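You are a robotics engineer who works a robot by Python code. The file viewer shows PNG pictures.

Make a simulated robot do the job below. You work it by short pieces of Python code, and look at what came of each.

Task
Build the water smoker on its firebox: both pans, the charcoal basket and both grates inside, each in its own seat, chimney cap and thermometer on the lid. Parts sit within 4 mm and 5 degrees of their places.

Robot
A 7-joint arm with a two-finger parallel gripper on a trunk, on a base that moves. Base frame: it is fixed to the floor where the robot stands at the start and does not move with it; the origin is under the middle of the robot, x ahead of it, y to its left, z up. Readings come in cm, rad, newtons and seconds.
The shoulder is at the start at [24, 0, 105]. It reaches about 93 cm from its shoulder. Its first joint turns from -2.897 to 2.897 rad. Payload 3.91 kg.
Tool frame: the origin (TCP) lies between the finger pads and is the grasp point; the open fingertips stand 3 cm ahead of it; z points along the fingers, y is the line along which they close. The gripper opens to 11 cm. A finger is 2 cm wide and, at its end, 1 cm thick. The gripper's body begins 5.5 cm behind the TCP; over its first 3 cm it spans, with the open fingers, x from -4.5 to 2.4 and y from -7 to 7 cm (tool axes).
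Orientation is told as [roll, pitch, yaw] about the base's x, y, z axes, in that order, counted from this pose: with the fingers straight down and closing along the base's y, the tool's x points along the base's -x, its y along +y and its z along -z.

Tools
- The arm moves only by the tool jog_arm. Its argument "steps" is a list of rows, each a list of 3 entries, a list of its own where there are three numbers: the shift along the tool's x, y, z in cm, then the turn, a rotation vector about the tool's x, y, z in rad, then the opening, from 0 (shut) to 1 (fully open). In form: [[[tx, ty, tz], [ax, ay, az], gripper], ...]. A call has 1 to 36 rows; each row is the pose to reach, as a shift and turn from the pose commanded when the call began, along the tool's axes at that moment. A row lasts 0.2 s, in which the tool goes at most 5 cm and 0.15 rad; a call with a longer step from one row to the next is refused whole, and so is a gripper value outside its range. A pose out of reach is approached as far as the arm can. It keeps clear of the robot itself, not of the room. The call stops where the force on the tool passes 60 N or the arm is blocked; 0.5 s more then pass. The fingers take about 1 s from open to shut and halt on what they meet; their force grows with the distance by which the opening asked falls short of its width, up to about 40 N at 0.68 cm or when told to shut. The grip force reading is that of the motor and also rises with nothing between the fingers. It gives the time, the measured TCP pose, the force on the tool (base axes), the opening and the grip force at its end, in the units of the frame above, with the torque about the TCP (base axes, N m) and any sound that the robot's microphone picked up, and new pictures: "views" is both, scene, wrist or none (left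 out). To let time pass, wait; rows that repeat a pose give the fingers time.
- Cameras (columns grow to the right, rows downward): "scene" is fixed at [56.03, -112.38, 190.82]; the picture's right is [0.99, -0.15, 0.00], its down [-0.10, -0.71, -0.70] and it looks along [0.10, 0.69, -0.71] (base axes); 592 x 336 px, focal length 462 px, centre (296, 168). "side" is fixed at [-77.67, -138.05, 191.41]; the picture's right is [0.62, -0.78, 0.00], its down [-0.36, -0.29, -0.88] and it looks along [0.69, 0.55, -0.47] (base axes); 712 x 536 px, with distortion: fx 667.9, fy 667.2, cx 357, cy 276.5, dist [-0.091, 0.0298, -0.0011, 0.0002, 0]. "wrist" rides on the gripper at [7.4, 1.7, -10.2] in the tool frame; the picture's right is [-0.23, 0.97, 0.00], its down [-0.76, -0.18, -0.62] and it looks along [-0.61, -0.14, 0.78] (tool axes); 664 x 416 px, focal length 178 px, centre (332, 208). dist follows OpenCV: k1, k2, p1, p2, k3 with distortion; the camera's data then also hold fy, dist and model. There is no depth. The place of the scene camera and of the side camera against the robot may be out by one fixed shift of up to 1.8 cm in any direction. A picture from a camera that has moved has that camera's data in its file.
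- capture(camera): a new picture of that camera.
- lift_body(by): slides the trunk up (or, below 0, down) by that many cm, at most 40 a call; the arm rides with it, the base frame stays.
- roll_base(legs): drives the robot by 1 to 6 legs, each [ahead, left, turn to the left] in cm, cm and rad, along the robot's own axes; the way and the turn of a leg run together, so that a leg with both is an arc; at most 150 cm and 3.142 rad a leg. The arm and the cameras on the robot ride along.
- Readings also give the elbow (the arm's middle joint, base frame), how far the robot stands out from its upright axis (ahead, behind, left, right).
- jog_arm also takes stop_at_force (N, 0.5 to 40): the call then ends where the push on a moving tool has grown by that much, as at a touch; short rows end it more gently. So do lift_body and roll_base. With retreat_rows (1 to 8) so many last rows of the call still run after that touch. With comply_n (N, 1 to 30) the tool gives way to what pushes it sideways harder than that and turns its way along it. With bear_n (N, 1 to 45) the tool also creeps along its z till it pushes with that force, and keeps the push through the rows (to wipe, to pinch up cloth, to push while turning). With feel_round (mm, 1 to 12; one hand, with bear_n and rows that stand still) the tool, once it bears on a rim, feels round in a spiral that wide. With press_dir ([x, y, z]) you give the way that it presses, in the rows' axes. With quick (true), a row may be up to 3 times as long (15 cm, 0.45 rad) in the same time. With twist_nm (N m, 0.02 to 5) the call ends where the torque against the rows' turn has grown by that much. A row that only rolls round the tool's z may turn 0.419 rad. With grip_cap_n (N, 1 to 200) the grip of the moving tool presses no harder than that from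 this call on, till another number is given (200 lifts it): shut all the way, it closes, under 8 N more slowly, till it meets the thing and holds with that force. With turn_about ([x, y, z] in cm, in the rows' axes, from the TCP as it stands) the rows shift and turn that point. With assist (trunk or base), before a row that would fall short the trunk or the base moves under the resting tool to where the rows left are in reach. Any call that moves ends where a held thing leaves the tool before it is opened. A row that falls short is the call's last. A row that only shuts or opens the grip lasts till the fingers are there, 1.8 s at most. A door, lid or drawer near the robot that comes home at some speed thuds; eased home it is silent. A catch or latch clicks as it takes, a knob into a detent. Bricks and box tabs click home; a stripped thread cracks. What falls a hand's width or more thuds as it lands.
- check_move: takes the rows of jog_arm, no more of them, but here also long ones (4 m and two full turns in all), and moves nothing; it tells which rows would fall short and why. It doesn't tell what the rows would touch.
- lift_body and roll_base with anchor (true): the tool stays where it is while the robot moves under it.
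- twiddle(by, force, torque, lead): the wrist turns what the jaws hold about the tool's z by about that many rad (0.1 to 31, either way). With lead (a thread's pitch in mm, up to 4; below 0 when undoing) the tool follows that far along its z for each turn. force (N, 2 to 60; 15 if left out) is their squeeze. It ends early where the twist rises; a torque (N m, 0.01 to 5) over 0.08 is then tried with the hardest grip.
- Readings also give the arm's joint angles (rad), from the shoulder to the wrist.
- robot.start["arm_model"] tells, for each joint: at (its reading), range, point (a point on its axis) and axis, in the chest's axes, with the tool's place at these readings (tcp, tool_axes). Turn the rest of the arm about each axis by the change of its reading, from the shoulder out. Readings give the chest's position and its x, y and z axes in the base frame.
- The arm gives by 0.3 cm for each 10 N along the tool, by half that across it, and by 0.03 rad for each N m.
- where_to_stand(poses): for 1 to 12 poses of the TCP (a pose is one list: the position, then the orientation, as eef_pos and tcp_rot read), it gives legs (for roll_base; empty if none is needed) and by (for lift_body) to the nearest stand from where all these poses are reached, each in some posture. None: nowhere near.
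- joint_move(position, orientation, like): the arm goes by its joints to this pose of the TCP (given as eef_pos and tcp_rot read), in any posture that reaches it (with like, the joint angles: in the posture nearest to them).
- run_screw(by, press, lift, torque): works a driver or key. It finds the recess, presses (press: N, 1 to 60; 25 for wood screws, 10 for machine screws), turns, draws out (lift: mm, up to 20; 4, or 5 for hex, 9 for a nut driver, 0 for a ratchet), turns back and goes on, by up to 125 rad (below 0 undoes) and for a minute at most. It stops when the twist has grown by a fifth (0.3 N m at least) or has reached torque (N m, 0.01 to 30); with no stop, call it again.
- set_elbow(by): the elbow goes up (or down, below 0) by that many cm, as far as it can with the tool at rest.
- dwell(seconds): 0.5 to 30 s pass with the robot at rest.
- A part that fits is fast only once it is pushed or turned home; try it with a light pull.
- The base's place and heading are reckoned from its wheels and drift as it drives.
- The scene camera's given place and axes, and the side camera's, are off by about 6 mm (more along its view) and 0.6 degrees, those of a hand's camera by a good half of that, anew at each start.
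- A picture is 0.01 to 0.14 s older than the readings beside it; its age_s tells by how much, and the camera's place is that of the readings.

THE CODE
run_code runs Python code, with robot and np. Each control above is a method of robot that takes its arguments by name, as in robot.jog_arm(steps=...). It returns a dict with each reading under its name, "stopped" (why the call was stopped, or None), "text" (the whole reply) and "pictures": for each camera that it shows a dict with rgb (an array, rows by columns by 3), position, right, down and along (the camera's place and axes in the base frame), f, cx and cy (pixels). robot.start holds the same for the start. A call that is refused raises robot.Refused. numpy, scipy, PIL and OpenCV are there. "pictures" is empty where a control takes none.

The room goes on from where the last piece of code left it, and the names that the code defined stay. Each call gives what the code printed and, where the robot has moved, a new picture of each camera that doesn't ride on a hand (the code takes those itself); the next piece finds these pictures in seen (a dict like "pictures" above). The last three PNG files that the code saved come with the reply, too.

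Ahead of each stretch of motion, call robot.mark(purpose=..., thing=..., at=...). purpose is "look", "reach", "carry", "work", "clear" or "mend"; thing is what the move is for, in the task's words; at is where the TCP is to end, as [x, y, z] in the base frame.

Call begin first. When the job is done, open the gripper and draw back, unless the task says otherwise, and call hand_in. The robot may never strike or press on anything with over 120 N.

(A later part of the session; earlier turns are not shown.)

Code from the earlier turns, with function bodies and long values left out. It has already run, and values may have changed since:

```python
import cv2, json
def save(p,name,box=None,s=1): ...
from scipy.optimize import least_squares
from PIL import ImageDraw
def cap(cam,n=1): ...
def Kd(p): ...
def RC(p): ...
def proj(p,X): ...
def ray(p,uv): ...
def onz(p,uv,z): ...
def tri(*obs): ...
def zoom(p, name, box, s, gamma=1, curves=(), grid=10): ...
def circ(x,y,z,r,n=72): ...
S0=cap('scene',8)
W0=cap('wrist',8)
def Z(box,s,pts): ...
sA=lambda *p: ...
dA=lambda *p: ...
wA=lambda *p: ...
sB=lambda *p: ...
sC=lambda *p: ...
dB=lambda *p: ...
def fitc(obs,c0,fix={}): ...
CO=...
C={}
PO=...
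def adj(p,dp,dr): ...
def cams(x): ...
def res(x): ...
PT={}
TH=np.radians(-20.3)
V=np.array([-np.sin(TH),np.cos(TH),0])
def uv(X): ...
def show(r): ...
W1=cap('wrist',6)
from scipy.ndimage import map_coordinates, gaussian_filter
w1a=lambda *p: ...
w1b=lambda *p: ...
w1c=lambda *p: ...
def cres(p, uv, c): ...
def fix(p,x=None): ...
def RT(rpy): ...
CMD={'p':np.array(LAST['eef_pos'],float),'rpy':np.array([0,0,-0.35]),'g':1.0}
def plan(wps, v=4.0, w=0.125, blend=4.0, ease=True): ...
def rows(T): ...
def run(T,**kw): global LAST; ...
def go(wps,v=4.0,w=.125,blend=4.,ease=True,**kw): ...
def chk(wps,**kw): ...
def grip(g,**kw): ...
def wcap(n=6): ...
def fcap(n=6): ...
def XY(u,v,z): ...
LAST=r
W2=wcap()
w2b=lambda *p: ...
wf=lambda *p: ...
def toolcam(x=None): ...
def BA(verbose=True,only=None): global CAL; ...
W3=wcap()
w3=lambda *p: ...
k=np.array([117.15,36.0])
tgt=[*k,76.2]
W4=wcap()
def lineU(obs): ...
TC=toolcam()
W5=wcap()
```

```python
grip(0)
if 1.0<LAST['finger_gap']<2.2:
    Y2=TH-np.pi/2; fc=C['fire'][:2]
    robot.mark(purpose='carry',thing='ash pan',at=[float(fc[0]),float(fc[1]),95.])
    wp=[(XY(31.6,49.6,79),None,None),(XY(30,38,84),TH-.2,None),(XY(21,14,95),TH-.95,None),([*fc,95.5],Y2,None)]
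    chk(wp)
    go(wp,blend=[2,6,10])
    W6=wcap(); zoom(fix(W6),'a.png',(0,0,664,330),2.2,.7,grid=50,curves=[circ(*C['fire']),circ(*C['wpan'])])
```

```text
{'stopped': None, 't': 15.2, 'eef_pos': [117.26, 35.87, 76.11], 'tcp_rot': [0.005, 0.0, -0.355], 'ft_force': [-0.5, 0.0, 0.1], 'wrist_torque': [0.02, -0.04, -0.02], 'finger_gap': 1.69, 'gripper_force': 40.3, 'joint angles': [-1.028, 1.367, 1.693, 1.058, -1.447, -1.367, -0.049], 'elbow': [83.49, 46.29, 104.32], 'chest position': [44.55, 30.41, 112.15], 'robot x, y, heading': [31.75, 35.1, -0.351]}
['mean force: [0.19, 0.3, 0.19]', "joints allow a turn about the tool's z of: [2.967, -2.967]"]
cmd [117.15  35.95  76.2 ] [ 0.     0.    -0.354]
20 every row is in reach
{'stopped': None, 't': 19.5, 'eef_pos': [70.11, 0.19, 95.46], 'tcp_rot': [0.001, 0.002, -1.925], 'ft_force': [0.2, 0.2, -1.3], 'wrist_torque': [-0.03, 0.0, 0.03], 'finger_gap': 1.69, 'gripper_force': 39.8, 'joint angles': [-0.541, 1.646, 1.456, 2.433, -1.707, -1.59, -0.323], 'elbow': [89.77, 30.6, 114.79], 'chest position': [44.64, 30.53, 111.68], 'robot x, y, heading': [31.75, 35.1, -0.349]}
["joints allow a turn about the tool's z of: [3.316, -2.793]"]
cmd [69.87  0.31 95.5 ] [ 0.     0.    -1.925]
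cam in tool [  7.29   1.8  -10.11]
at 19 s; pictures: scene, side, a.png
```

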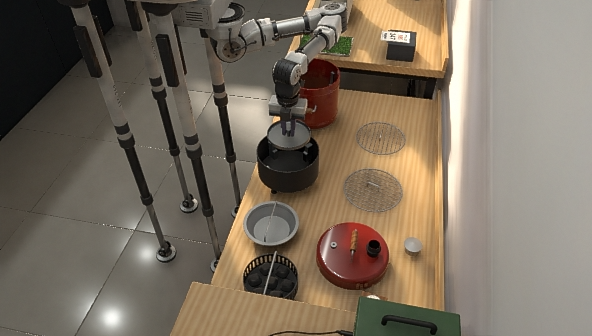

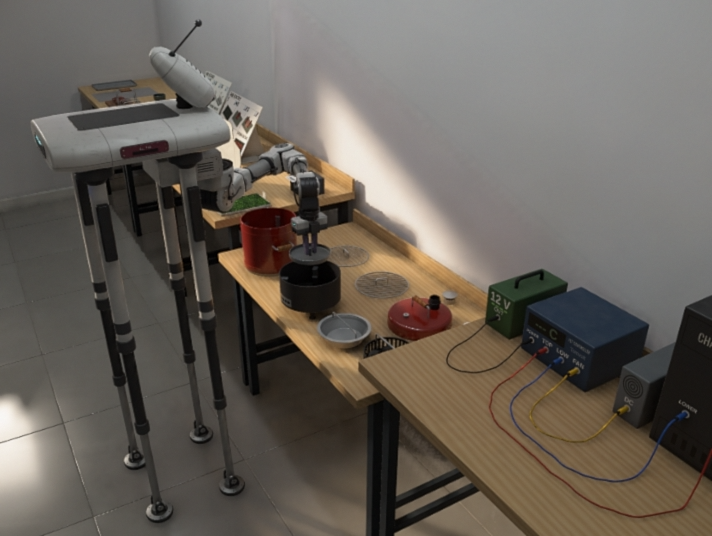

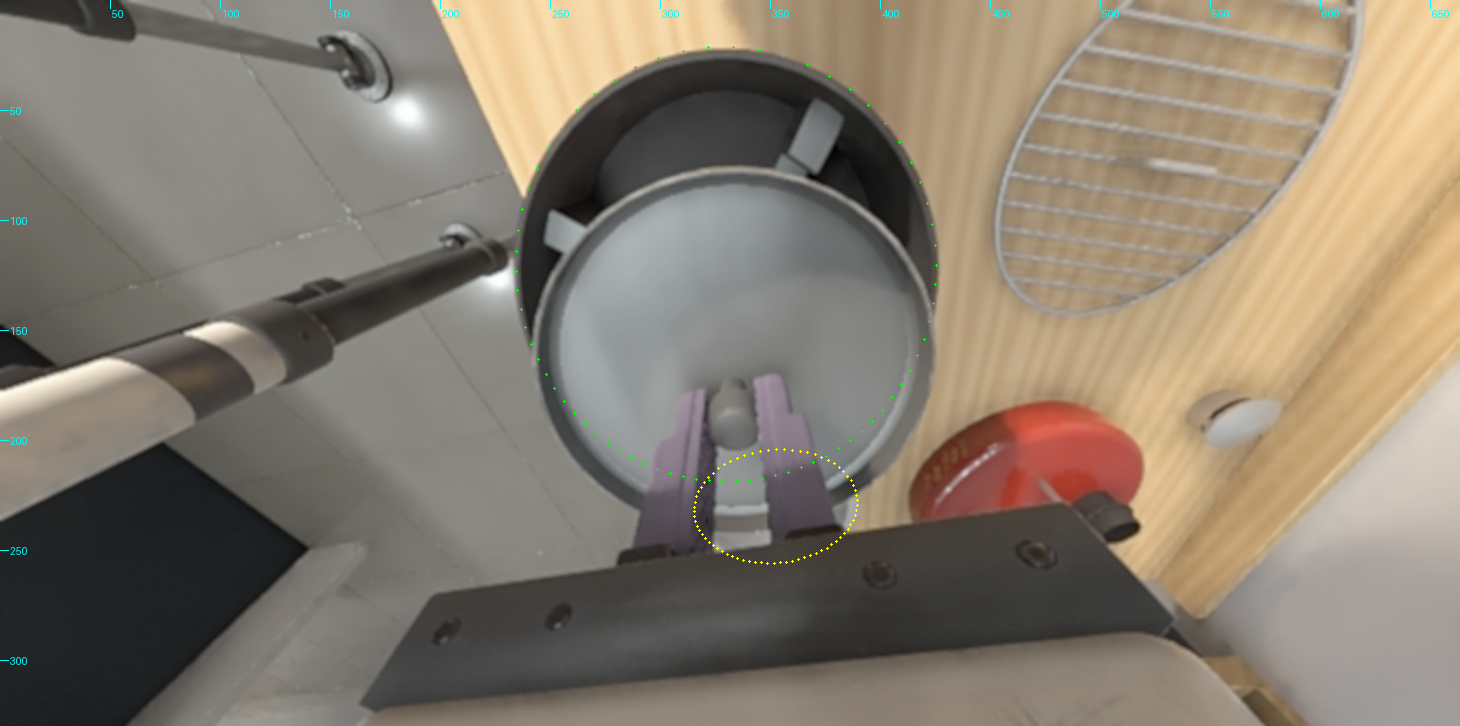

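```python
def snap(p,c,rng=2.5,n=120,mask=None,thr=4,X=None,mode='edge'):
    X=circ(*c,n=n) if X is None else X
    q=proj(p,X); t=np.roll(q,-1,0)-np.roll(q,1,0); t/=np.linalg.norm(t,axis=1)[:,None]; nr=np.c_[t[:,1],-t[:,0]]
    if np.mean(np.sum(nr*(q-q.mean(0)),1))<0: nr=-nr
    im=p['rgb'].astype(float); H,Wd=im.shape[:2]; out=[]
    lo,hi=(-rng,rng) if np.isscalar(rng) else rng
    s=np.arange(lo-.5,hi+.51,.1)
    dep=(X-p['position'])@p['along']
    for a,m,tt,dd in zip(q,nr,t,dep):
        if dd<=0 or not(3<a[0]<Wd-3 and 3<a[1]<H-3) or (mask and not mask(*a)): continue
        pr=0
        for o in(-1,0,1):
            pp=a+s[:,None]*m+o*tt-.5
            pr=pr+cv2.remap(im.astype(np.float32),pp[None,:,0].astype(np.float32),pp[None,:,1].astype(np.float32),cv2.INTER_CUBIC)[0]/3
        if mode=='edge': g=np.linalg.norm(pr[10:]-pr[:-10],axis=1)
        elif mode=='warm': ch=(pr[:,0]-pr[:,2]); g=ch[10:]-ch[:-10]
        elif mode=='up': ch=pr.sum(1); g=ch[10:]-ch[:-10]
        elif mode=='down': ch=-pr.sum(1); g=ch[10:]-ch[:-10]
        elif mode=='ridge': ch=gaussian_filter(pr[:,2]-.6*pr[:,0],4); g=ch[5:-5]-ch.min()
        i=g.argmax()
        if 0<i<len(g)-1 and g[i]>thr: out.append(a+s[i+5]*m)
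    return np.array(out)
def dots(im,name,box,s,*sets):
    d=ImageDraw.Draw(im)
    for pts,col in zip(sets,[(255,0,0),(0,0,255),(255,0,255),(255,255,255)]):
        for u,v in pts: x=(u-box[0])*s;y=(v-box[1])*s; d.ellipse([x-1.5,y-1.5,x+1.5,y+1.5],fill=col)
    im.save(name)
def tool2w(p,X):
    R=RT(p['rot']); return tcp(p)+np.atleast_2d(X)@R.T
def tcp(p): return p['position']-RT(p['rot'])@np.array([7.36,1.68,-10.17])
W=fix(W6); print('tcp',tcp(W6).round(2))
e1=snap(W,C['fire'],rng=(-2,2),mask=lambda u,v:v<140,mode='up'); f=fitc([(W,e1)],C['fire'],fix={2:C['fire'][2]}); print('fire',f)
pc=np.r_[tcp(W6)-[0,0,2.35],7.02]
for it in range(2):
    e2=snap(W,pc,rng=(-2,3.) if it==0 else 1.5,mask=lambda u,v:v<215,mode='edge'); f2=fitc([(W,e2)],pc,fix={3:7.02}); pc=f2[0]; print('pan',f2)
e3=snap(W,C['g2'],rng=4,mode='ridge'); print('g2',fitc([(W,e3)],C['g2'],fix={2:C['g2'][2]}),C['g2'])
box=(225,10,435,255); dots(zoom(W,'a.png',box,5,.7),'a.png',box,5,e1,e2)
box=(400,0,664,260); dots(zoom(W,'b.png',box,4,.8),'b.png',box,4,e3)
```

```text
tcp [7.02e+01 9.00e-02 9.54e+01]
fire (array([69.78,  0.14, 85.74, 10.46]), 0.1)
pan (array([70.26,  0.2 , 93.1 ,  7.02]), 0.91)
pan (array([70.27,  0.22, 93.1 ,  7.02]), 0.53)
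g2 (array([ 97.48, -10.09,  72.73,   9.76]), 0.16) [97.5850581  -9.94916063 72.72693998  9.83908059]
at 19 s; pictures: a.png, b.png
```

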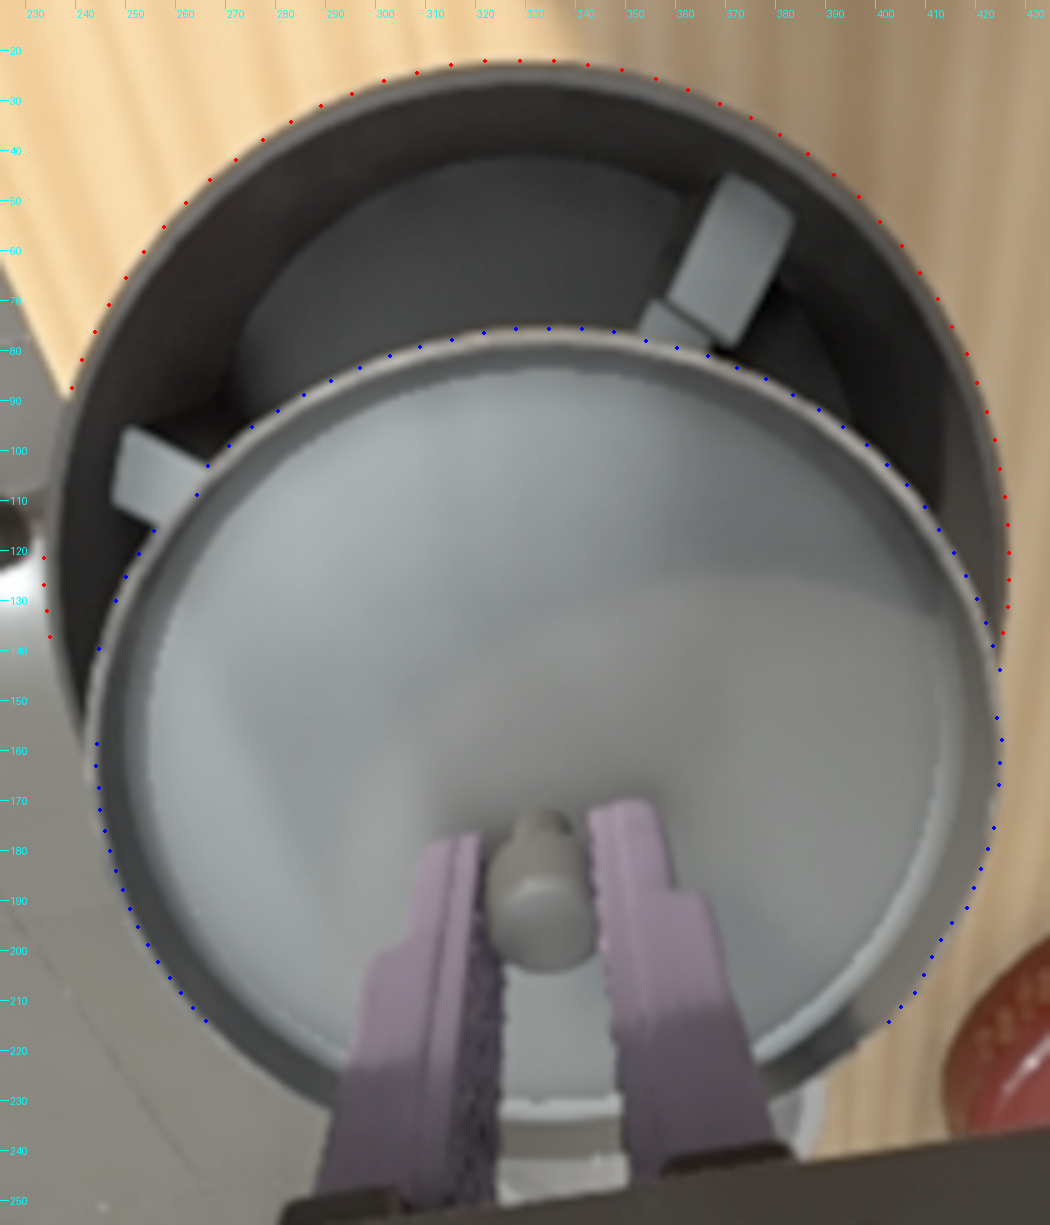

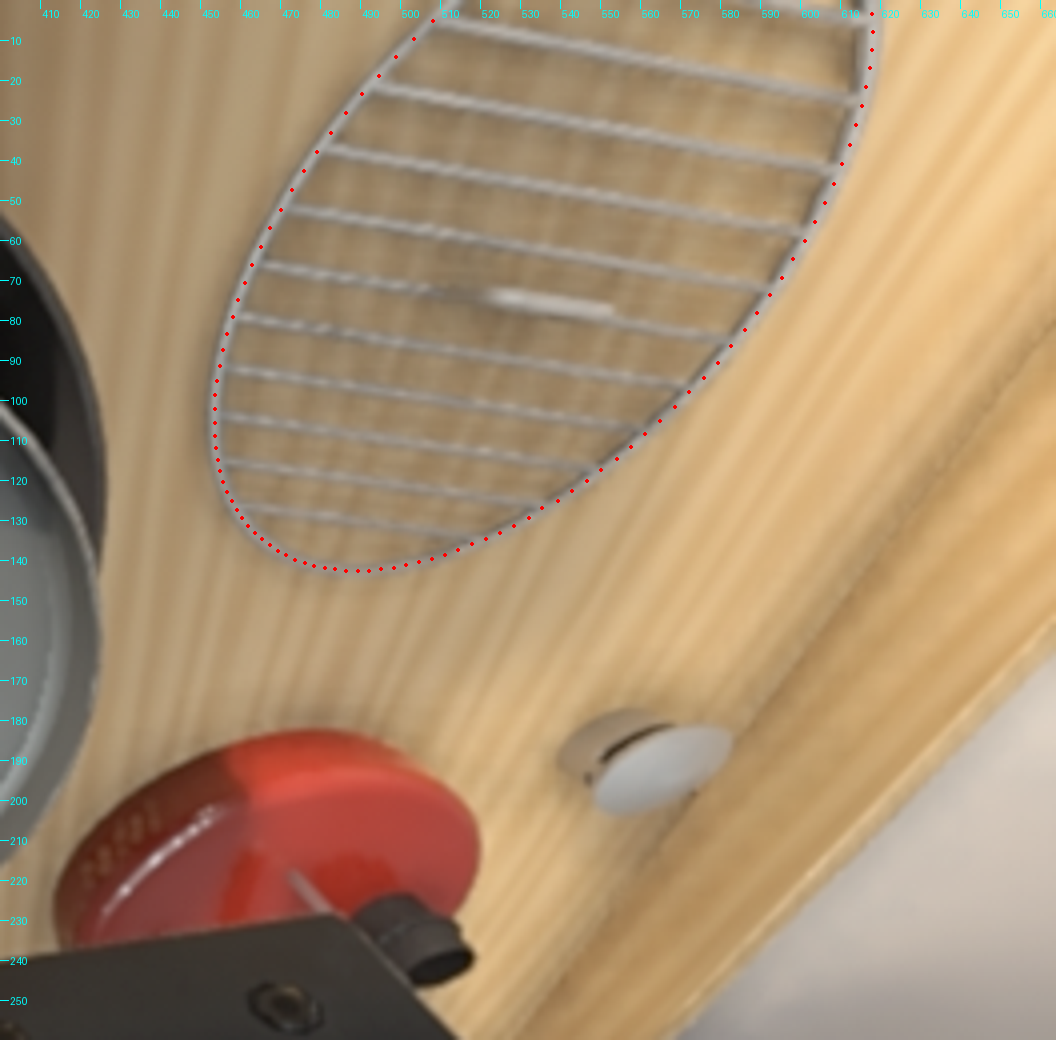

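```python
z6=lambda *p:Z((225,10),5,p)
fc=f[0][:2]
rad=lambda X,c:np.linalg.norm(X[:,:2]-c[:2],axis=1).round(2)
print('upper blk',rad(onz(W,z6((668,297),(737,348),(730,173),(795,218)),82.84),fc),'low',rad(onz(W,z6((652,300),(712,345)),79.82),fc))
print('inner rim',fitc([(W,z6((520,83),(300,137),(130,320),(62,540),(760,135),(920,305),(990,540)))],f[0],fix={2:85.74}))
print('floor',fitc([(W,z6((235,365),(290,258),(400,183),(540,156),(680,186),(800,300),(850,410)))],[*fc,77,10.1],fix={3:10.1}))
CO['g2'].append((W6,e3)); CO['fire']=[(p,u) for p,u in CO['fire'] if p is not W0]+[(W6,e1)]
d=fc-pc[:2]; xy=CMD['p'][:2]+d
robot.mark(purpose='carry',thing='ash pan',at=[69.75,0.1,80.6])
go([([*xy,90],None,None),([*xy,84.6],None,None)],v=2.5)
W7=wcap(); W=fix(W7); print('tcp',tcp(W7).round(2))
pc=np.r_[tcp(W7)-[0,0,2.35],7.02]
for it in range(2):
    e2=snap(W,pc,rng=(-2,3.) if it==0 else 1.5,mask=lambda u,v:v<215,mode='down'); f2=fitc([(W,e2)],pc,fix={3:7.05}); pc=f2[0]; print('pan',f2)
e1=snap(W,f[0],rng=5,mask=lambda u,v:v<225,mode='up'); f7=fitc([(W,e1)],f[0],fix={3:10.46}); print('fire',f7,fitc([(W,e1),(fix(W6),CO['fire'][-1][1])],f[0]))
box=(150,0,520,280); dots(zoom(W,'a.png',box,4,.7),'a.png',box,4,e1,e2)
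```

```text
upper blk [ 8.04  7.98 10.13 10.15] low [7.96 7.89]
inner rim (array([69.93,  0.34, 85.74, 10.01]), 0.83)
floor (array([69.97,  0.18, 75.8 , 10.1 ]), 0.7)
{'stopped': None, 't': 21.3, 'eef_pos': [69.51, 0.21, 84.48], 'tcp_rot': [0.001, 0.002, -1.923], 'ft_force': [-0.6, -0.3, -0.9], 'wrist_torque': [0.01, 0.06, 0.02], 'finger_gap': 1.69, 'gripper_force': 40.1, 'joint angles': [-0.517, 1.518, 1.792, 2.423, -1.368, -1.466, -0.349], 'elbow': [89.9, 29.75, 109.54], 'chest position': [44.61, 30.45, 112.18], 'robot x, y, heading': [31.75, 35.1, -0.351]}
["joints allow a turn about the tool's z of: [3.316, -2.793]"]
cmd [69.38  0.23 84.6 ] [ 0.     0.    -1.925]
cam in tool [  7.23   1.75 -10.2 ]
tcp [6.953e+01 7.000e-02 8.451e+01]
pan (array([69.53,  0.17, 82.35,  7.05]), 0.41)
pan (array([69.53,  0.18, 82.36,  7.05]), 0.41)
fire (array([69.76,  0.11, 85.75, 10.46]), 2.04) (array([69.75,  0.1 , 85.68, 10.51]), 1.46)
at 21 s; pictures: scene, side, a.png
```

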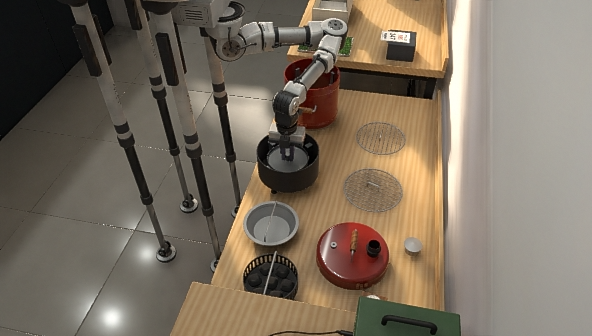

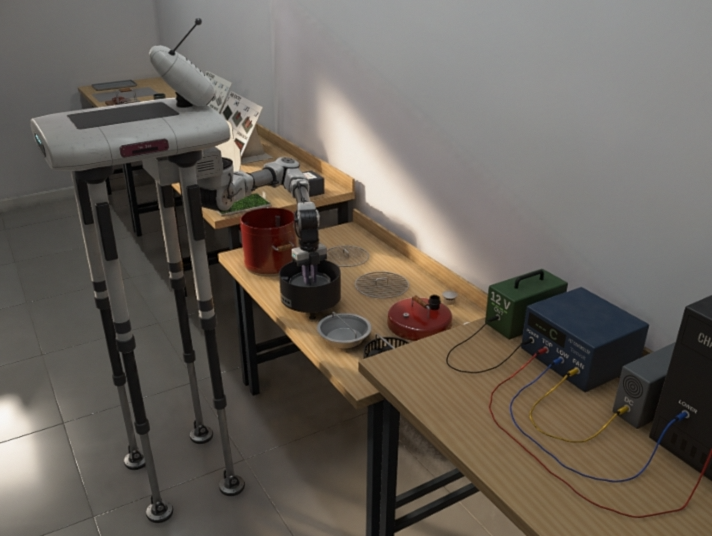

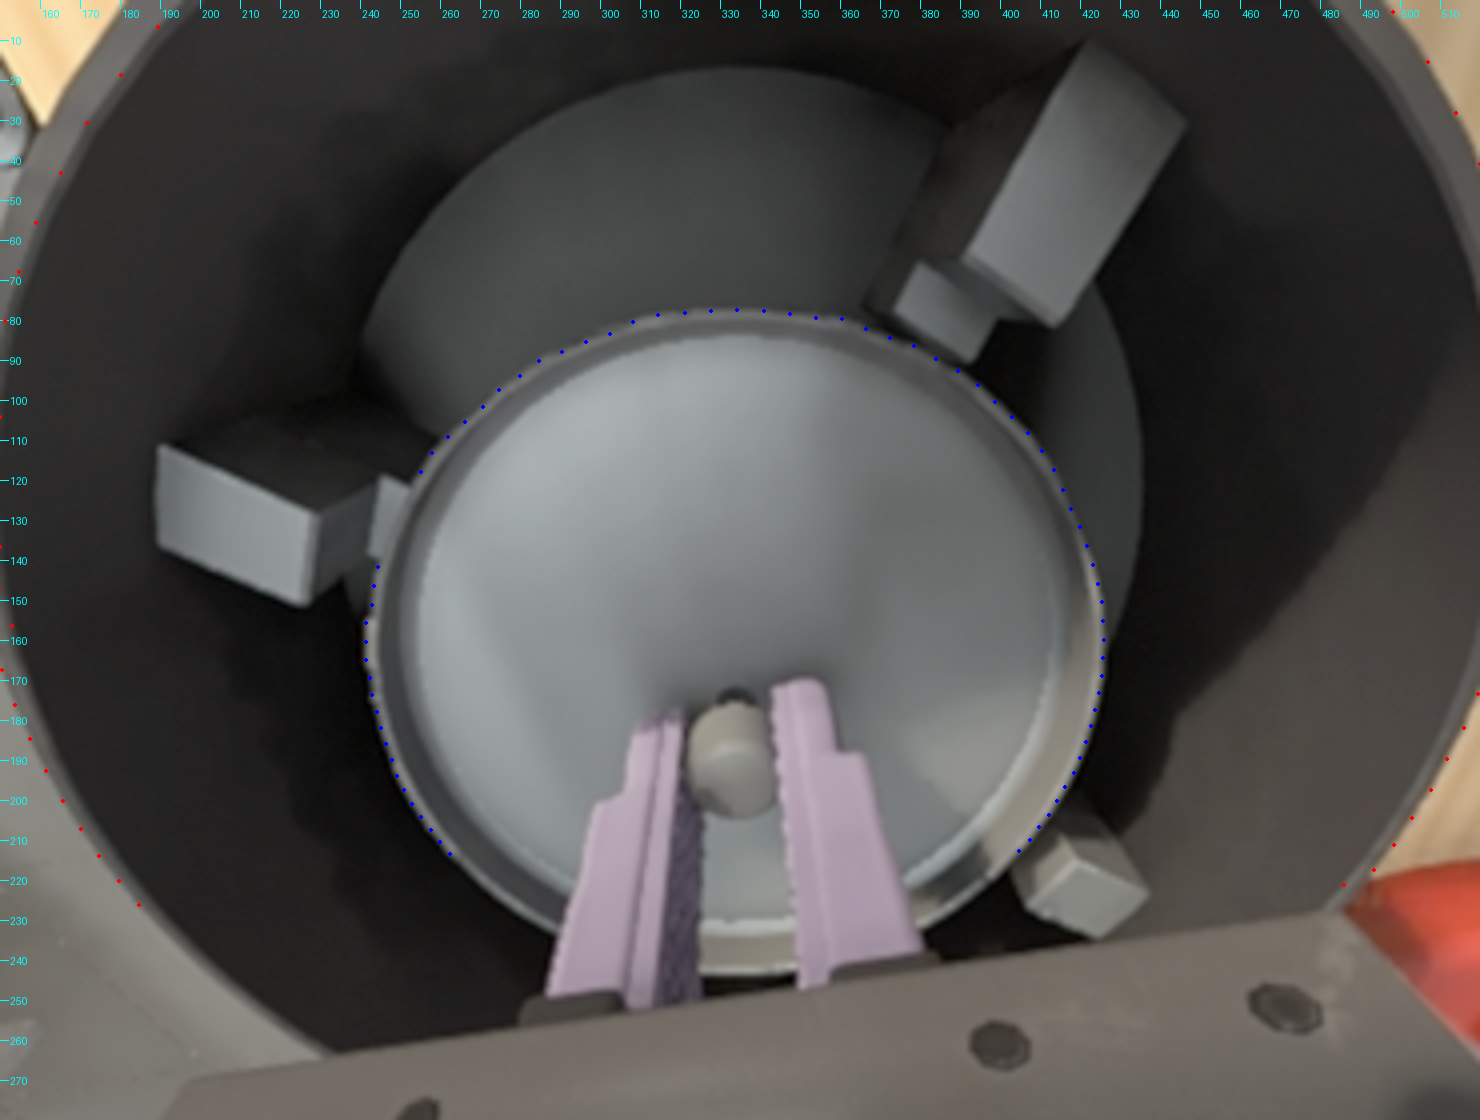

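```python
z7=lambda *p:Z((150,0),4,p)
for a,b in zip(z6((668,297),(737,348),(730,173),(795,218),(127,426),(112,500),(652,300)),z7((962,262),(1056,328),(1090,38),(1187,122),(160,443),(156,545),(920,261))):
    X,e=tri((fix(W6),a),(W,b)); print(X.round(2),e)
inn=onz(W,z7((962,262),(1056,328),(320,515),(309,607),(1025,903),(1073,857)),82.8)
r=least_squares(lambda c:np.linalg.norm(inn[:,:2]-c[:2],axis=1)-c[2],[69.8,.1,8]);print(r.x.round(2),r.fun.round(2))
lo=onz(W,z7((893,313),(972,364),(920,261),(998,320)),79.8); print(rad(lo,r.x))
e1=snap(W,[69.76,.11,85.72,10.55],rng=3,mask=lambda u,v:v<225,mode='edge');print(fitc([(W,z7((68,70),(100,15),(1410,20),(1460,105),(1470,720),(1420,810),(1375,870),(100,915),(200,1010),(30,815))),(fix(W6),CO['fire'][-1][1])],f[0]))
print(fitc([(W,z7((157,27),(87,123),(19,272),(2,580),(15,705),(63,800),(139,905),(240,995),(1325,15),(1400,100),(1465,220))),(fix(W6),z6((520,83),(300,137),(130,320),(62,540),(760,135),(920,305),(990,540)))],f[0]))
```

```text
[76.41  4.74 81.39] [array([-0. ,  0.2]), array([ 0. , -0.4])]
[77.3   3.16 81.36] [array([ 0. , -0.4]), array([-0.2,  0.6])]
[78.23  5.91 82.35] [array([-0.3, -0.8]), array([0.3, 1.8])]
[79.01  4.58 82.37] [array([-0.1, -0.5]), array([-0.1,  1. ])]
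[65.57  9.33 83.19] [array([-0.1, -0.3]), array([0.4, 0.6])]
[64.21  8.55 83.25] [array([-0.1, -0.3]), array([0.4, 0.5])]
[76.31  4.77 78.97] [array([-0. , -0.4]), array([0. , 0.6])]
[69.71  0.32  7.88] [-0.01  0.01  0.01 -0.01  0.01 -0.01]
[7.16 7.21 7.92 7.9 ]
(array([69.8 ,  0.22, 85.97, 10.35]), 2.46)
(array([69.65,  0.26, 86.06, 10.14]), 1.77)
at 21 s; pictures: none, as the robot has not moved
```

```python
xy=CMD['p'][:2]+[.19,.02]
robot.mark(purpose='carry',thing='ash pan',at=[69.72,0.2,79.6])
go([([*xy,84.0],None,None),([*xy,79.2],None,None)],v=.45,blend=.3,stop_at_force=4)
W8=wcap(); W=fix(W8); print('tcp',tcp(W8).round(2))
zoom(W,'a.png',(150,0,520,280),4,.7)
```

```text
RESYNC
{'stopped': "stopped in row 14: the force on the tool changed by as much as was asked; the commanded pose now lies on the row's line, as far along as the tool got", 't': 24.6, 'eef_pos': [69.56, 0.03, 79.87], 'tcp_rot': [0.001, 0.002, -1.923], 'ft_force': [0.1, -0.6, 0.2], 'wrist_torque': [0.03, -0.08, 0.01], 'finger_gap': 1.69, 'gripper_force': 40.3, 'joint angles': [-0.508, 1.456, 1.913, 2.377, -1.241, -1.424, -0.34], 'elbow': [89.57, 29.38, 106.82], 'chest position': [44.6, 30.46, 112.18], 'robot x, y, heading': [31.75, 35.1, -0.351]}
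["joints allow a turn about the tool's z of: [3.491, -2.967]", "stopped in row 14: the force on the tool changed by as much as was asked; the commanded pose now lies on the row's line, as far along as the tool got"]
cmd [6.956e+01 3.000e-02 7.987e+01] [ 0.     0.    -1.925]
cam in tool [  7.23   1.89 -10.2 ]
tcp [69.71 -0.16 79.9 ]
at 25 s; pictures: scene, side, a.png
```

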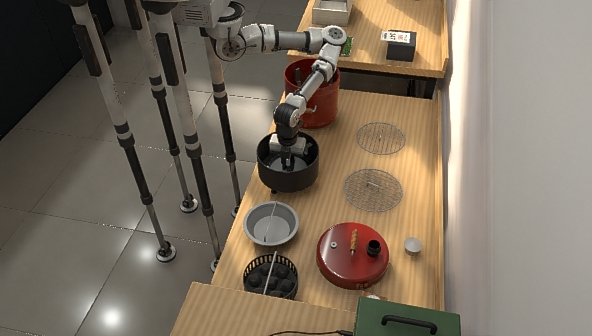

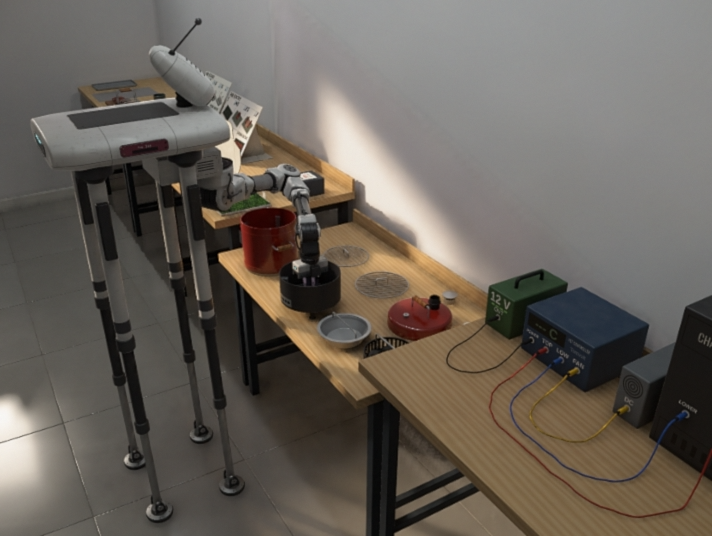

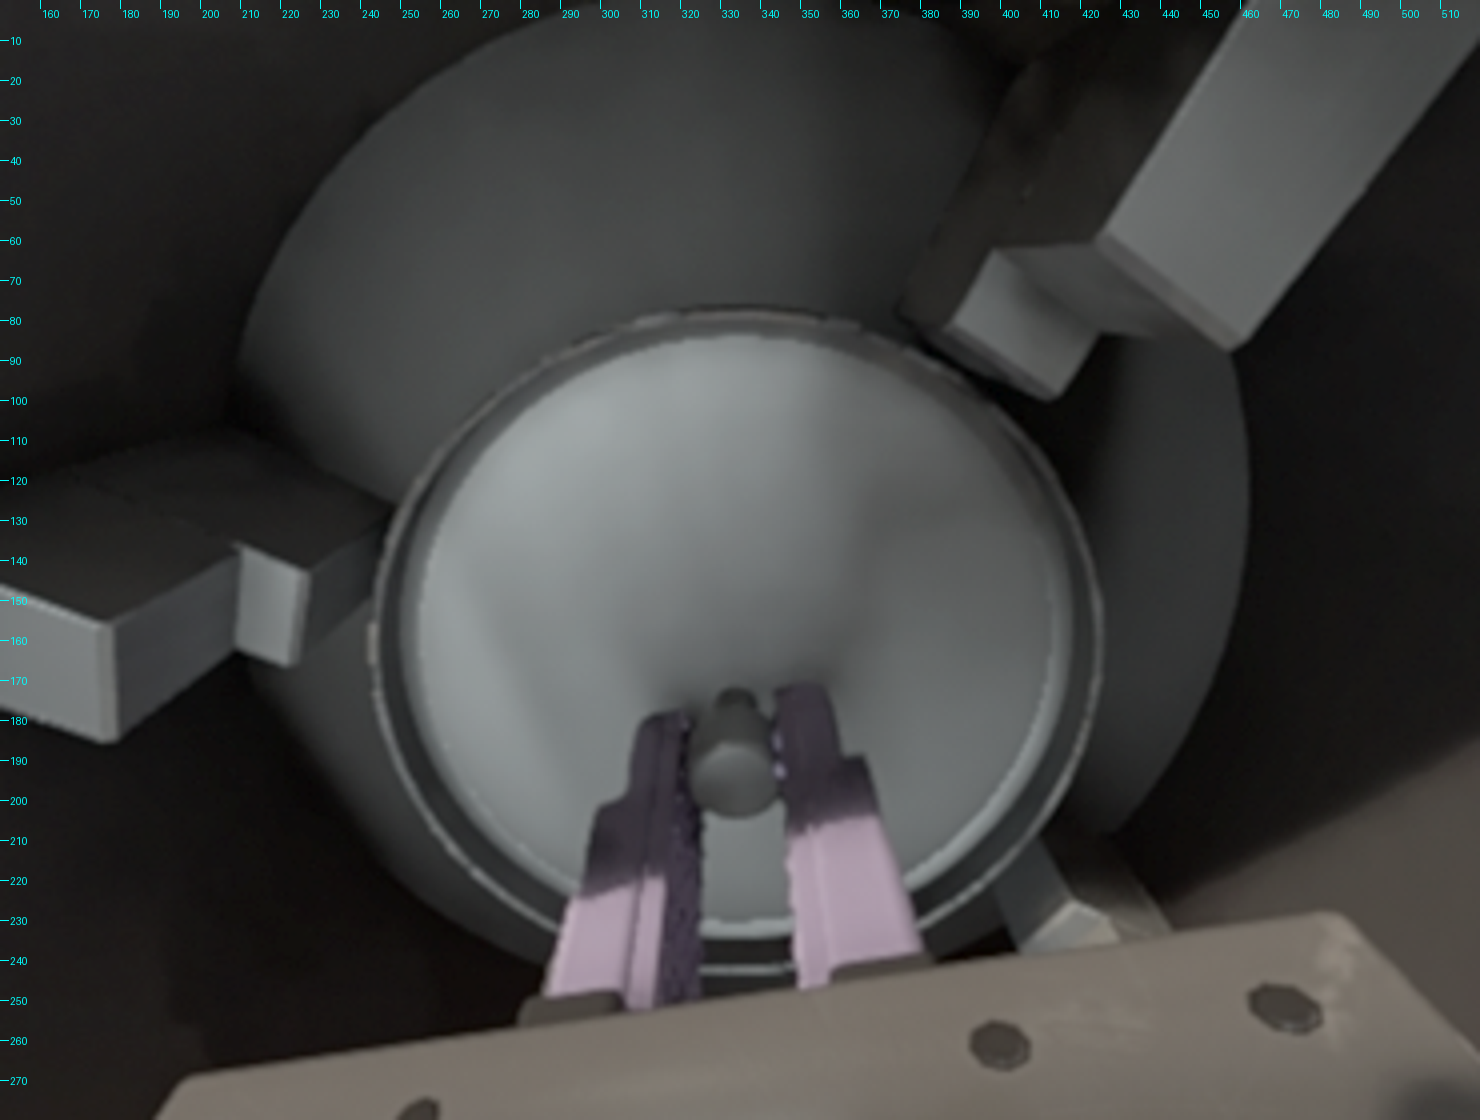

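```python
fl=z7((240,360),(290,225),(380,120),(520,30),(950,12),(1240,390),(1250,500),(1230,640),(1170,770),(1120,828),(400,880),(500,945))
ff=fitc([(W,fl)],[69.7,.1,76.2,10.1],fix={3:10.1}); print('floor',ff)
print('floor3',fitc([(W,fl),(fix(W7),z7((365,340),(430,210),(560,105),(740,65),(900,100),(1100,290),(1143,470),(1120,610)))],[69.7,.1,76.2,10.1]))
pp=fitc([(W,e2)],[69.7,0,77.6,7.05],fix={3:7.05}); print('pan',pp)
if abs(ff[0][2]-76.25)<.45 and np.linalg.norm(ff[0][:2]-pp[0][:2])<.3:
    robot.mark(purpose='clear',thing='ash pan',at=[69.6,0,91.5])
    grip(.33)
    go([([*CMD['p'][:2],91.5],None,None)],v=4)
    W9=wcap(); zoom(W9,'a.png',(200,0,470,260),4,.7)
    b=C['bask'][:2]
    robot.mark(purpose='reach',thing='charcoal basket',at=[float(b[0]),float(b[1]),86.])
    go([(XY(1.5,-16,93),None,None),([*b,90],None,None),([*b,86],None,None)],blend=6)
    W10=wcap(); zoom(fix(W10),'b.png',(0,0,664,330),2.2,.7,grid=50,curves=[circ(*C['bask'])])
    zoom(fix(W10),'c.png',(230,40,440,250),5,.6)
```

```text
floor (array([69.85,  0.18, 76.36, 10.1 ]), 0.97)
floor3 (array([69.8 ,  0.18, 76.28, 10.15]), 1.27)
pan (array([ 6.972e+01, -5.000e-02,  7.775e+01,  7.050e+00]), 0.41)
{'stopped': None, 't': 25.1, 'eef_pos': [69.56, 0.03, 79.87], 'tcp_rot': [0.001, 0.002, -1.923], 'ft_force': [0.2, -0.6, 0.0], 'wrist_torque': [-0.03, 0.02, 0.0], 'finger_gap': 3.68, 'gripper_force': 0.1, 'joint angles': [-0.508, 1.456, 1.913, 2.377, -1.241, -1.424, -0.34], 'elbow': [89.57, 29.38, 106.82], 'chest position': [44.6, 30.46, 112.18], 'robot x, y, heading': [31.75, 35.1, -0.351]}
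['mean force: [0.49, 0.11, -0.32]', "joints allow a turn about the tool's z of: [3.491, -2.967]"]
cmd [6.956e+01 3.000e-02 7.987e+01] [ 0.     0.    -1.925]
{'stopped': None, 't': 26.5, 'eef_pos': [69.73, 0.08, 91.71], 'tcp_rot': [0.003, 0.002, -1.925], 'ft_force': [-0.8, -0.1, 0.4], 'wrist_torque': [0.01, -0.03, -0.02], 'finger_gap': 3.68, 'gripper_force': 0.1, 'joint angles': [-0.529, 1.59, 1.576, 2.443, -1.58, -1.553, -0.339], 'elbow': [89.97, 29.88, 112.81], 'chest position': [44.59, 30.46, 112.15], 'robot x, y, heading': [31.75, 35.1, -0.351]}
["joints allow a turn about the tool's z of: [3.316, -2.618]"]
cmd [6.956e+01 3.000e-02 9.150e+01] [ 0.     0.    -1.925]
cam in tool [  7.23   1.88 -10.18]
{'stopped': None, 't': 29.7, 'eef_pos': [59.02, -41.41, 85.93], 'tcp_rot': [0.001, 0.003, -1.925], 'ft_force': [0.1, -0.9, 0.1], 'wrist_torque': [0.0, -0.02, 0.03], 'finger_gap': 3.68, 'gripper_force': 0.0, 'joint angles': [0.742, 1.497, 1.604, 0.806, -1.541, -1.497, 0.023], 'elbow': [67.35, -6.38, 109.05], 'chest position': [44.52, 30.44, 112.05], 'robot x, y, heading': [31.75, 35.1, -0.351]}
["joints allow a turn about the tool's z of: [2.967, -2.967]"]
cmd [ 58.88 -41.48  86.  ] [ 0.     0.    -1.925]
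cam in tool [  7.19   1.93 -10.07]
at 30 s; pictures: scene, side, a.png, b.png, c.png
```

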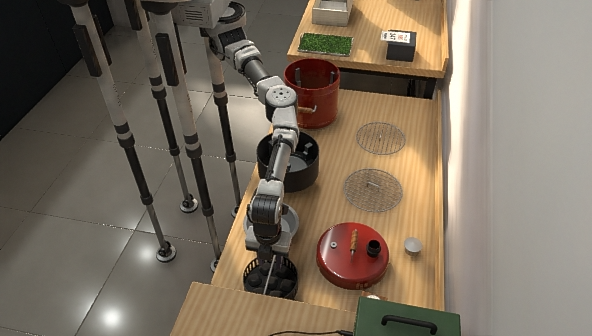

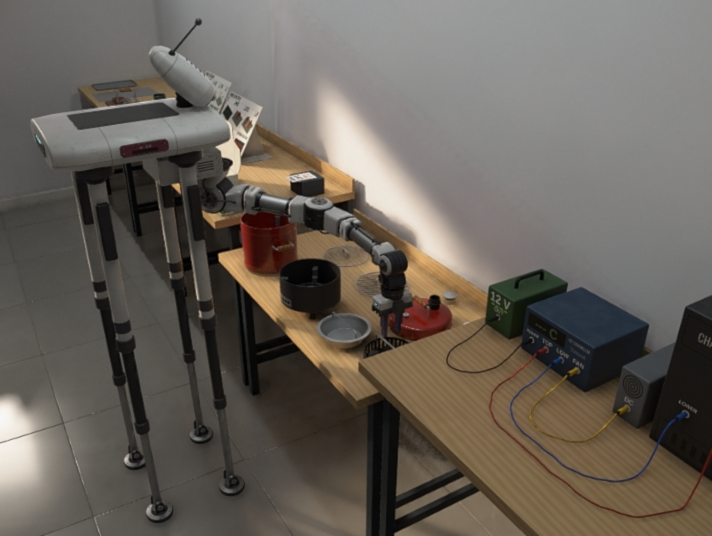

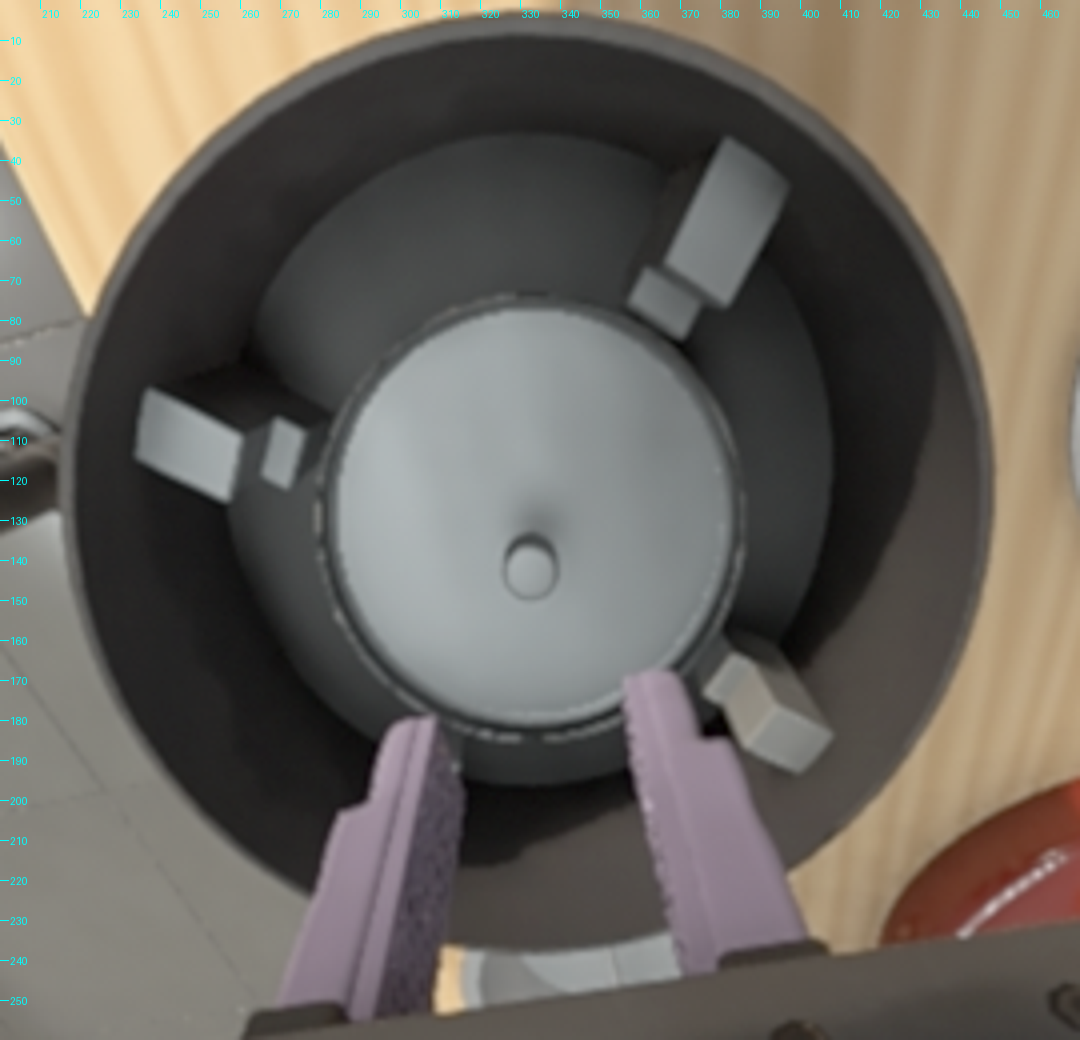

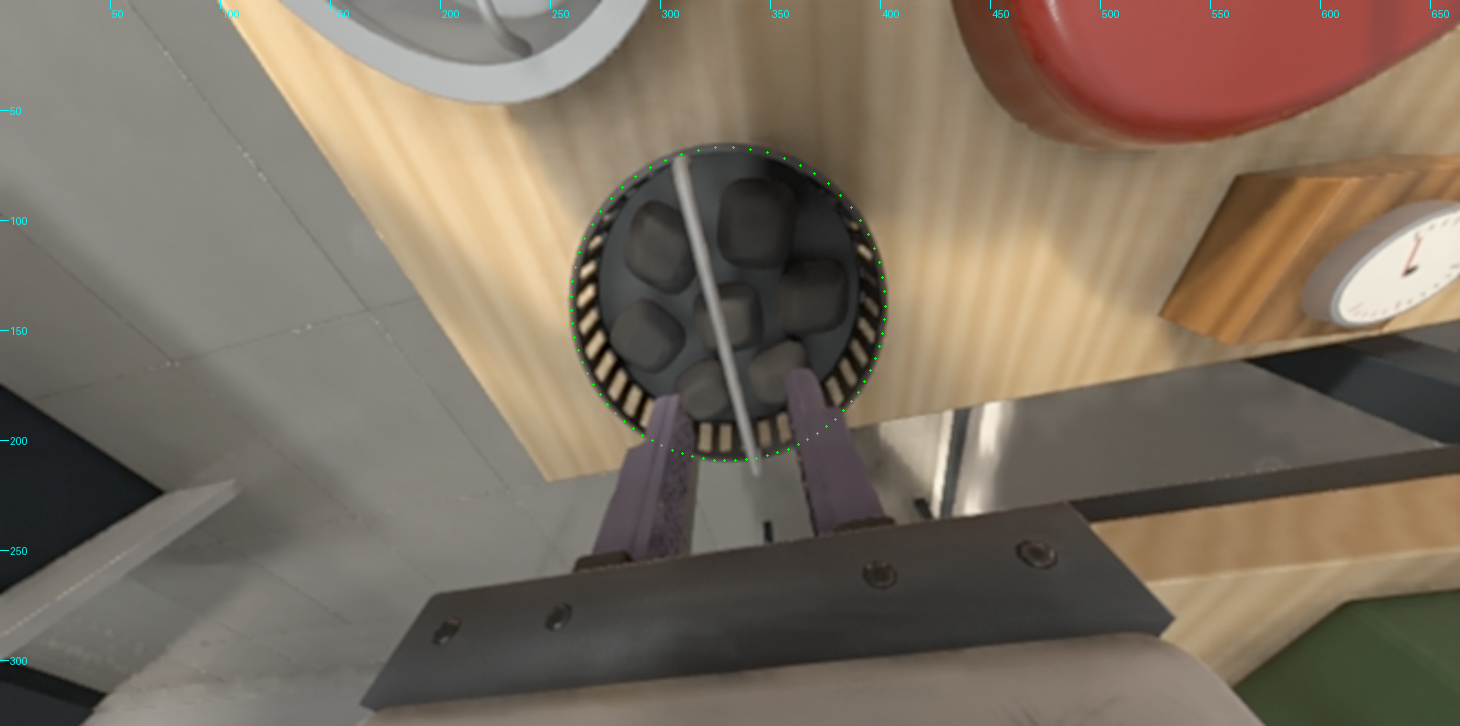

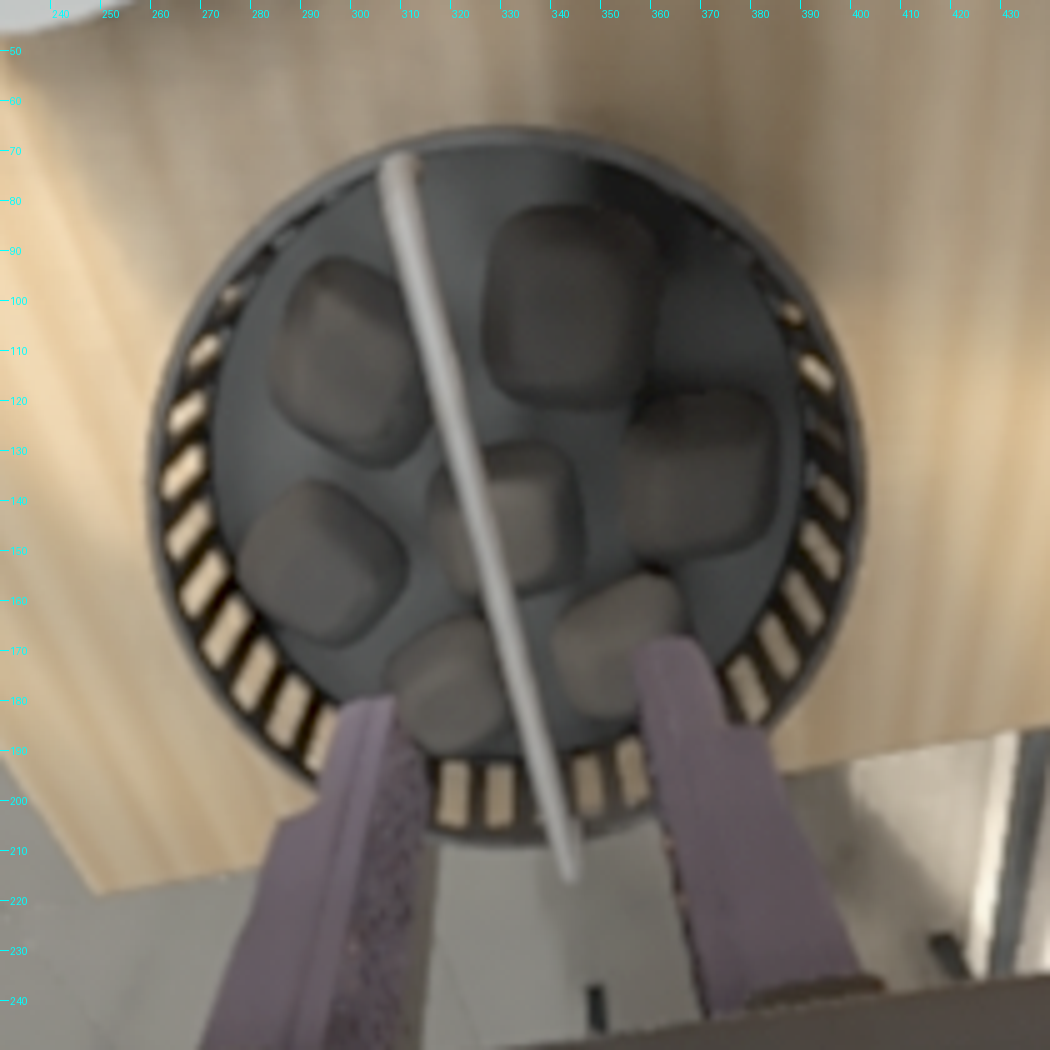

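```python
def robust(p,pts,c,fx={},tol=.7):
    for i in range(3):
        c,_=fitc([(p,pts)],c,fix=fx); e=cres(p,pts,c); keep=np.abs(e)<max(tol,2.5*np.median(np.abs(e))); pts=pts[keep]
    return pts,fitc([(p,pts)],c,fix=fx)
W=fix(W9)
e,ff=robust(W,snap(W,[69.76,.12,85.72,10.5],rng=2.5,mask=lambda u,v:v<222 and (v<80 or u>400 or v>135) and not(270<u<402 and v>150),mode='up'),[69.76,.12,85.72,10.5],{3:10.47}); print('fire',ff,len(e))
CO['fire'].append((W9,e))
print('ash knob in place',onz(W,Z((200,0),4,[(531,572)]),79.4))
W=fix(W10)
e,bb=robust(W,snap(W,C['bask']+[0,0,0,.1],rng=2.5,mask=lambda u,v:v<183 or 320<u<338,mode='up'),C['bask'],{2:77.03}); print('bask',bb,len(e))
CO['bask'].append((W10,e))
z10=lambda *p:Z((230,40),5,p)
PO['bk0'].append((W10,z10((398,172))[0])); PO['bk1']=[(W10,z10((571,875))[0]),(W0,wA((58,310))[0])]
PO['thermo'].append((W10,wf((1411,268))[0]))
e=snap(W,C['wpan'],rng=4,mode='warm');CO['wpan'].append((W10,e));print(len(e))
BA(only=['fire','bask','wpan','bk0','bk1','thermo','barrel','g1','g2'])
d=PT['bk1']-PT['bk0'];print(np.arctan2(d[1],d[0]),onz(fix(W10),z10((398,172),(571,875)),79.1),tcp(W10))
```

```text
fire (array([69.78,  0.12, 85.84, 10.47]), 0.13) 72
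ash knob in place [[6.98461113e+01 4.69485157e-02 7.94000000e+01]]
bask (array([ 58.93, -41.46,  77.03,   7.73]), 0.12) 82
28
[[0.338, 0.1857, -0.3309], [0.0089, 0.0046, -0.0031], [-0.4705, 0.0336, 0.2667], [-0.0053, 0.0004, -0.001], [-0.201, -0.071, -0.0439], [0.0024, 0.0011, -0.0025], [-0.1982, 0.3971, -0.1425], [-0.2991, 0.3253, 0.0026], [0.0, 0.0, 0.0]]
fire [69.85  0.28 85.82 10.36] [0.55, 0.33, 0.49, 0.19, 0.15]
barrel [83.65 33.77 92.4  10.47] [0.28, 0.21, 0.5]
wpan [ 61.24 -21.99  76.52   8.67] [0.35, 0.36, 0.78, 0.26]
g1 [107.6   15.41  72.8    9.12] [0.43, 0.52, 0.42, 0.45]
g2 [97.57 -9.99 72.69  9.79] [0.25, 0.36, 0.22, 0.5, 0.18]
bask [ 58.93 -41.41  77.06   7.7 ] [0.51, 0.36, 0.66, 0.19]
bk0 [ 61.47 -34.58  79.11] [0.7, 0.7, 0.4, 0.2]
thermo [ 84.66 -53.92  78.31] [2.8, 0.5, 0.6, 0.3]
bk1 [ 56.55 -47.92  79.36] [0.3, 0.3]
-1.9243417874350888 [[ 61.50511665 -34.56157096  79.1       ]
 [ 56.50594569 -48.06132399  79.1       ]] [ 59.19165549 -41.65529189  85.82629089]
at 30 s; pictures: none, as the robot has not moved
```

```python
def rel(Wp,X): return CMD['p']+np.array(X)-tcp(Wp)
t=rel(W10,[58.96,-41.39,79.6])
robot.mark(purpose='reach',thing='charcoal basket',at=[58.96,-41.39,79.6])
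go([([*t[:2],83.5],None,.3),(t,None,.28)],v=2)
W11=wcap(); print(tcp(W11)); zoom(fix(W11),'a.png',(190,30,480,280),4,.6,curves=[circ(*C['bask']),np.linspace(PT['bk0'],PT['bk1'],15)])
```

```text
{'stopped': None, 't': 31.5, 'eef_pos': [58.94, -41.12, 79.79], 'tcp_rot': [0.001, 0.003, -1.923], 'ft_force': [0.6, -1.1, 0.3], 'wrist_torque': [0.01, 0.01, -0.03], 'finger_gap': 3.08, 'gripper_force': 0.0, 'joint angles': [0.768, 1.414, 1.642, 0.754, -1.515, -1.41, 0.044], 'elbow': [66.34, -6.32, 106.02], 'chest position': [44.51, 30.56, 112.28], 'robot x, y, heading': [31.75, 35.1, -0.351]}
["joints allow a turn about the tool's z of: [2.967, -2.967]"]
cmd [ 58.65 -41.22  79.77] [ 0.     0.    -1.925]
cam in tool [  7.07   1.78 -10.15]
[ 58.93425428 -41.42349599  79.76629089]
at 32 s; pictures: scene, side, a.png
```

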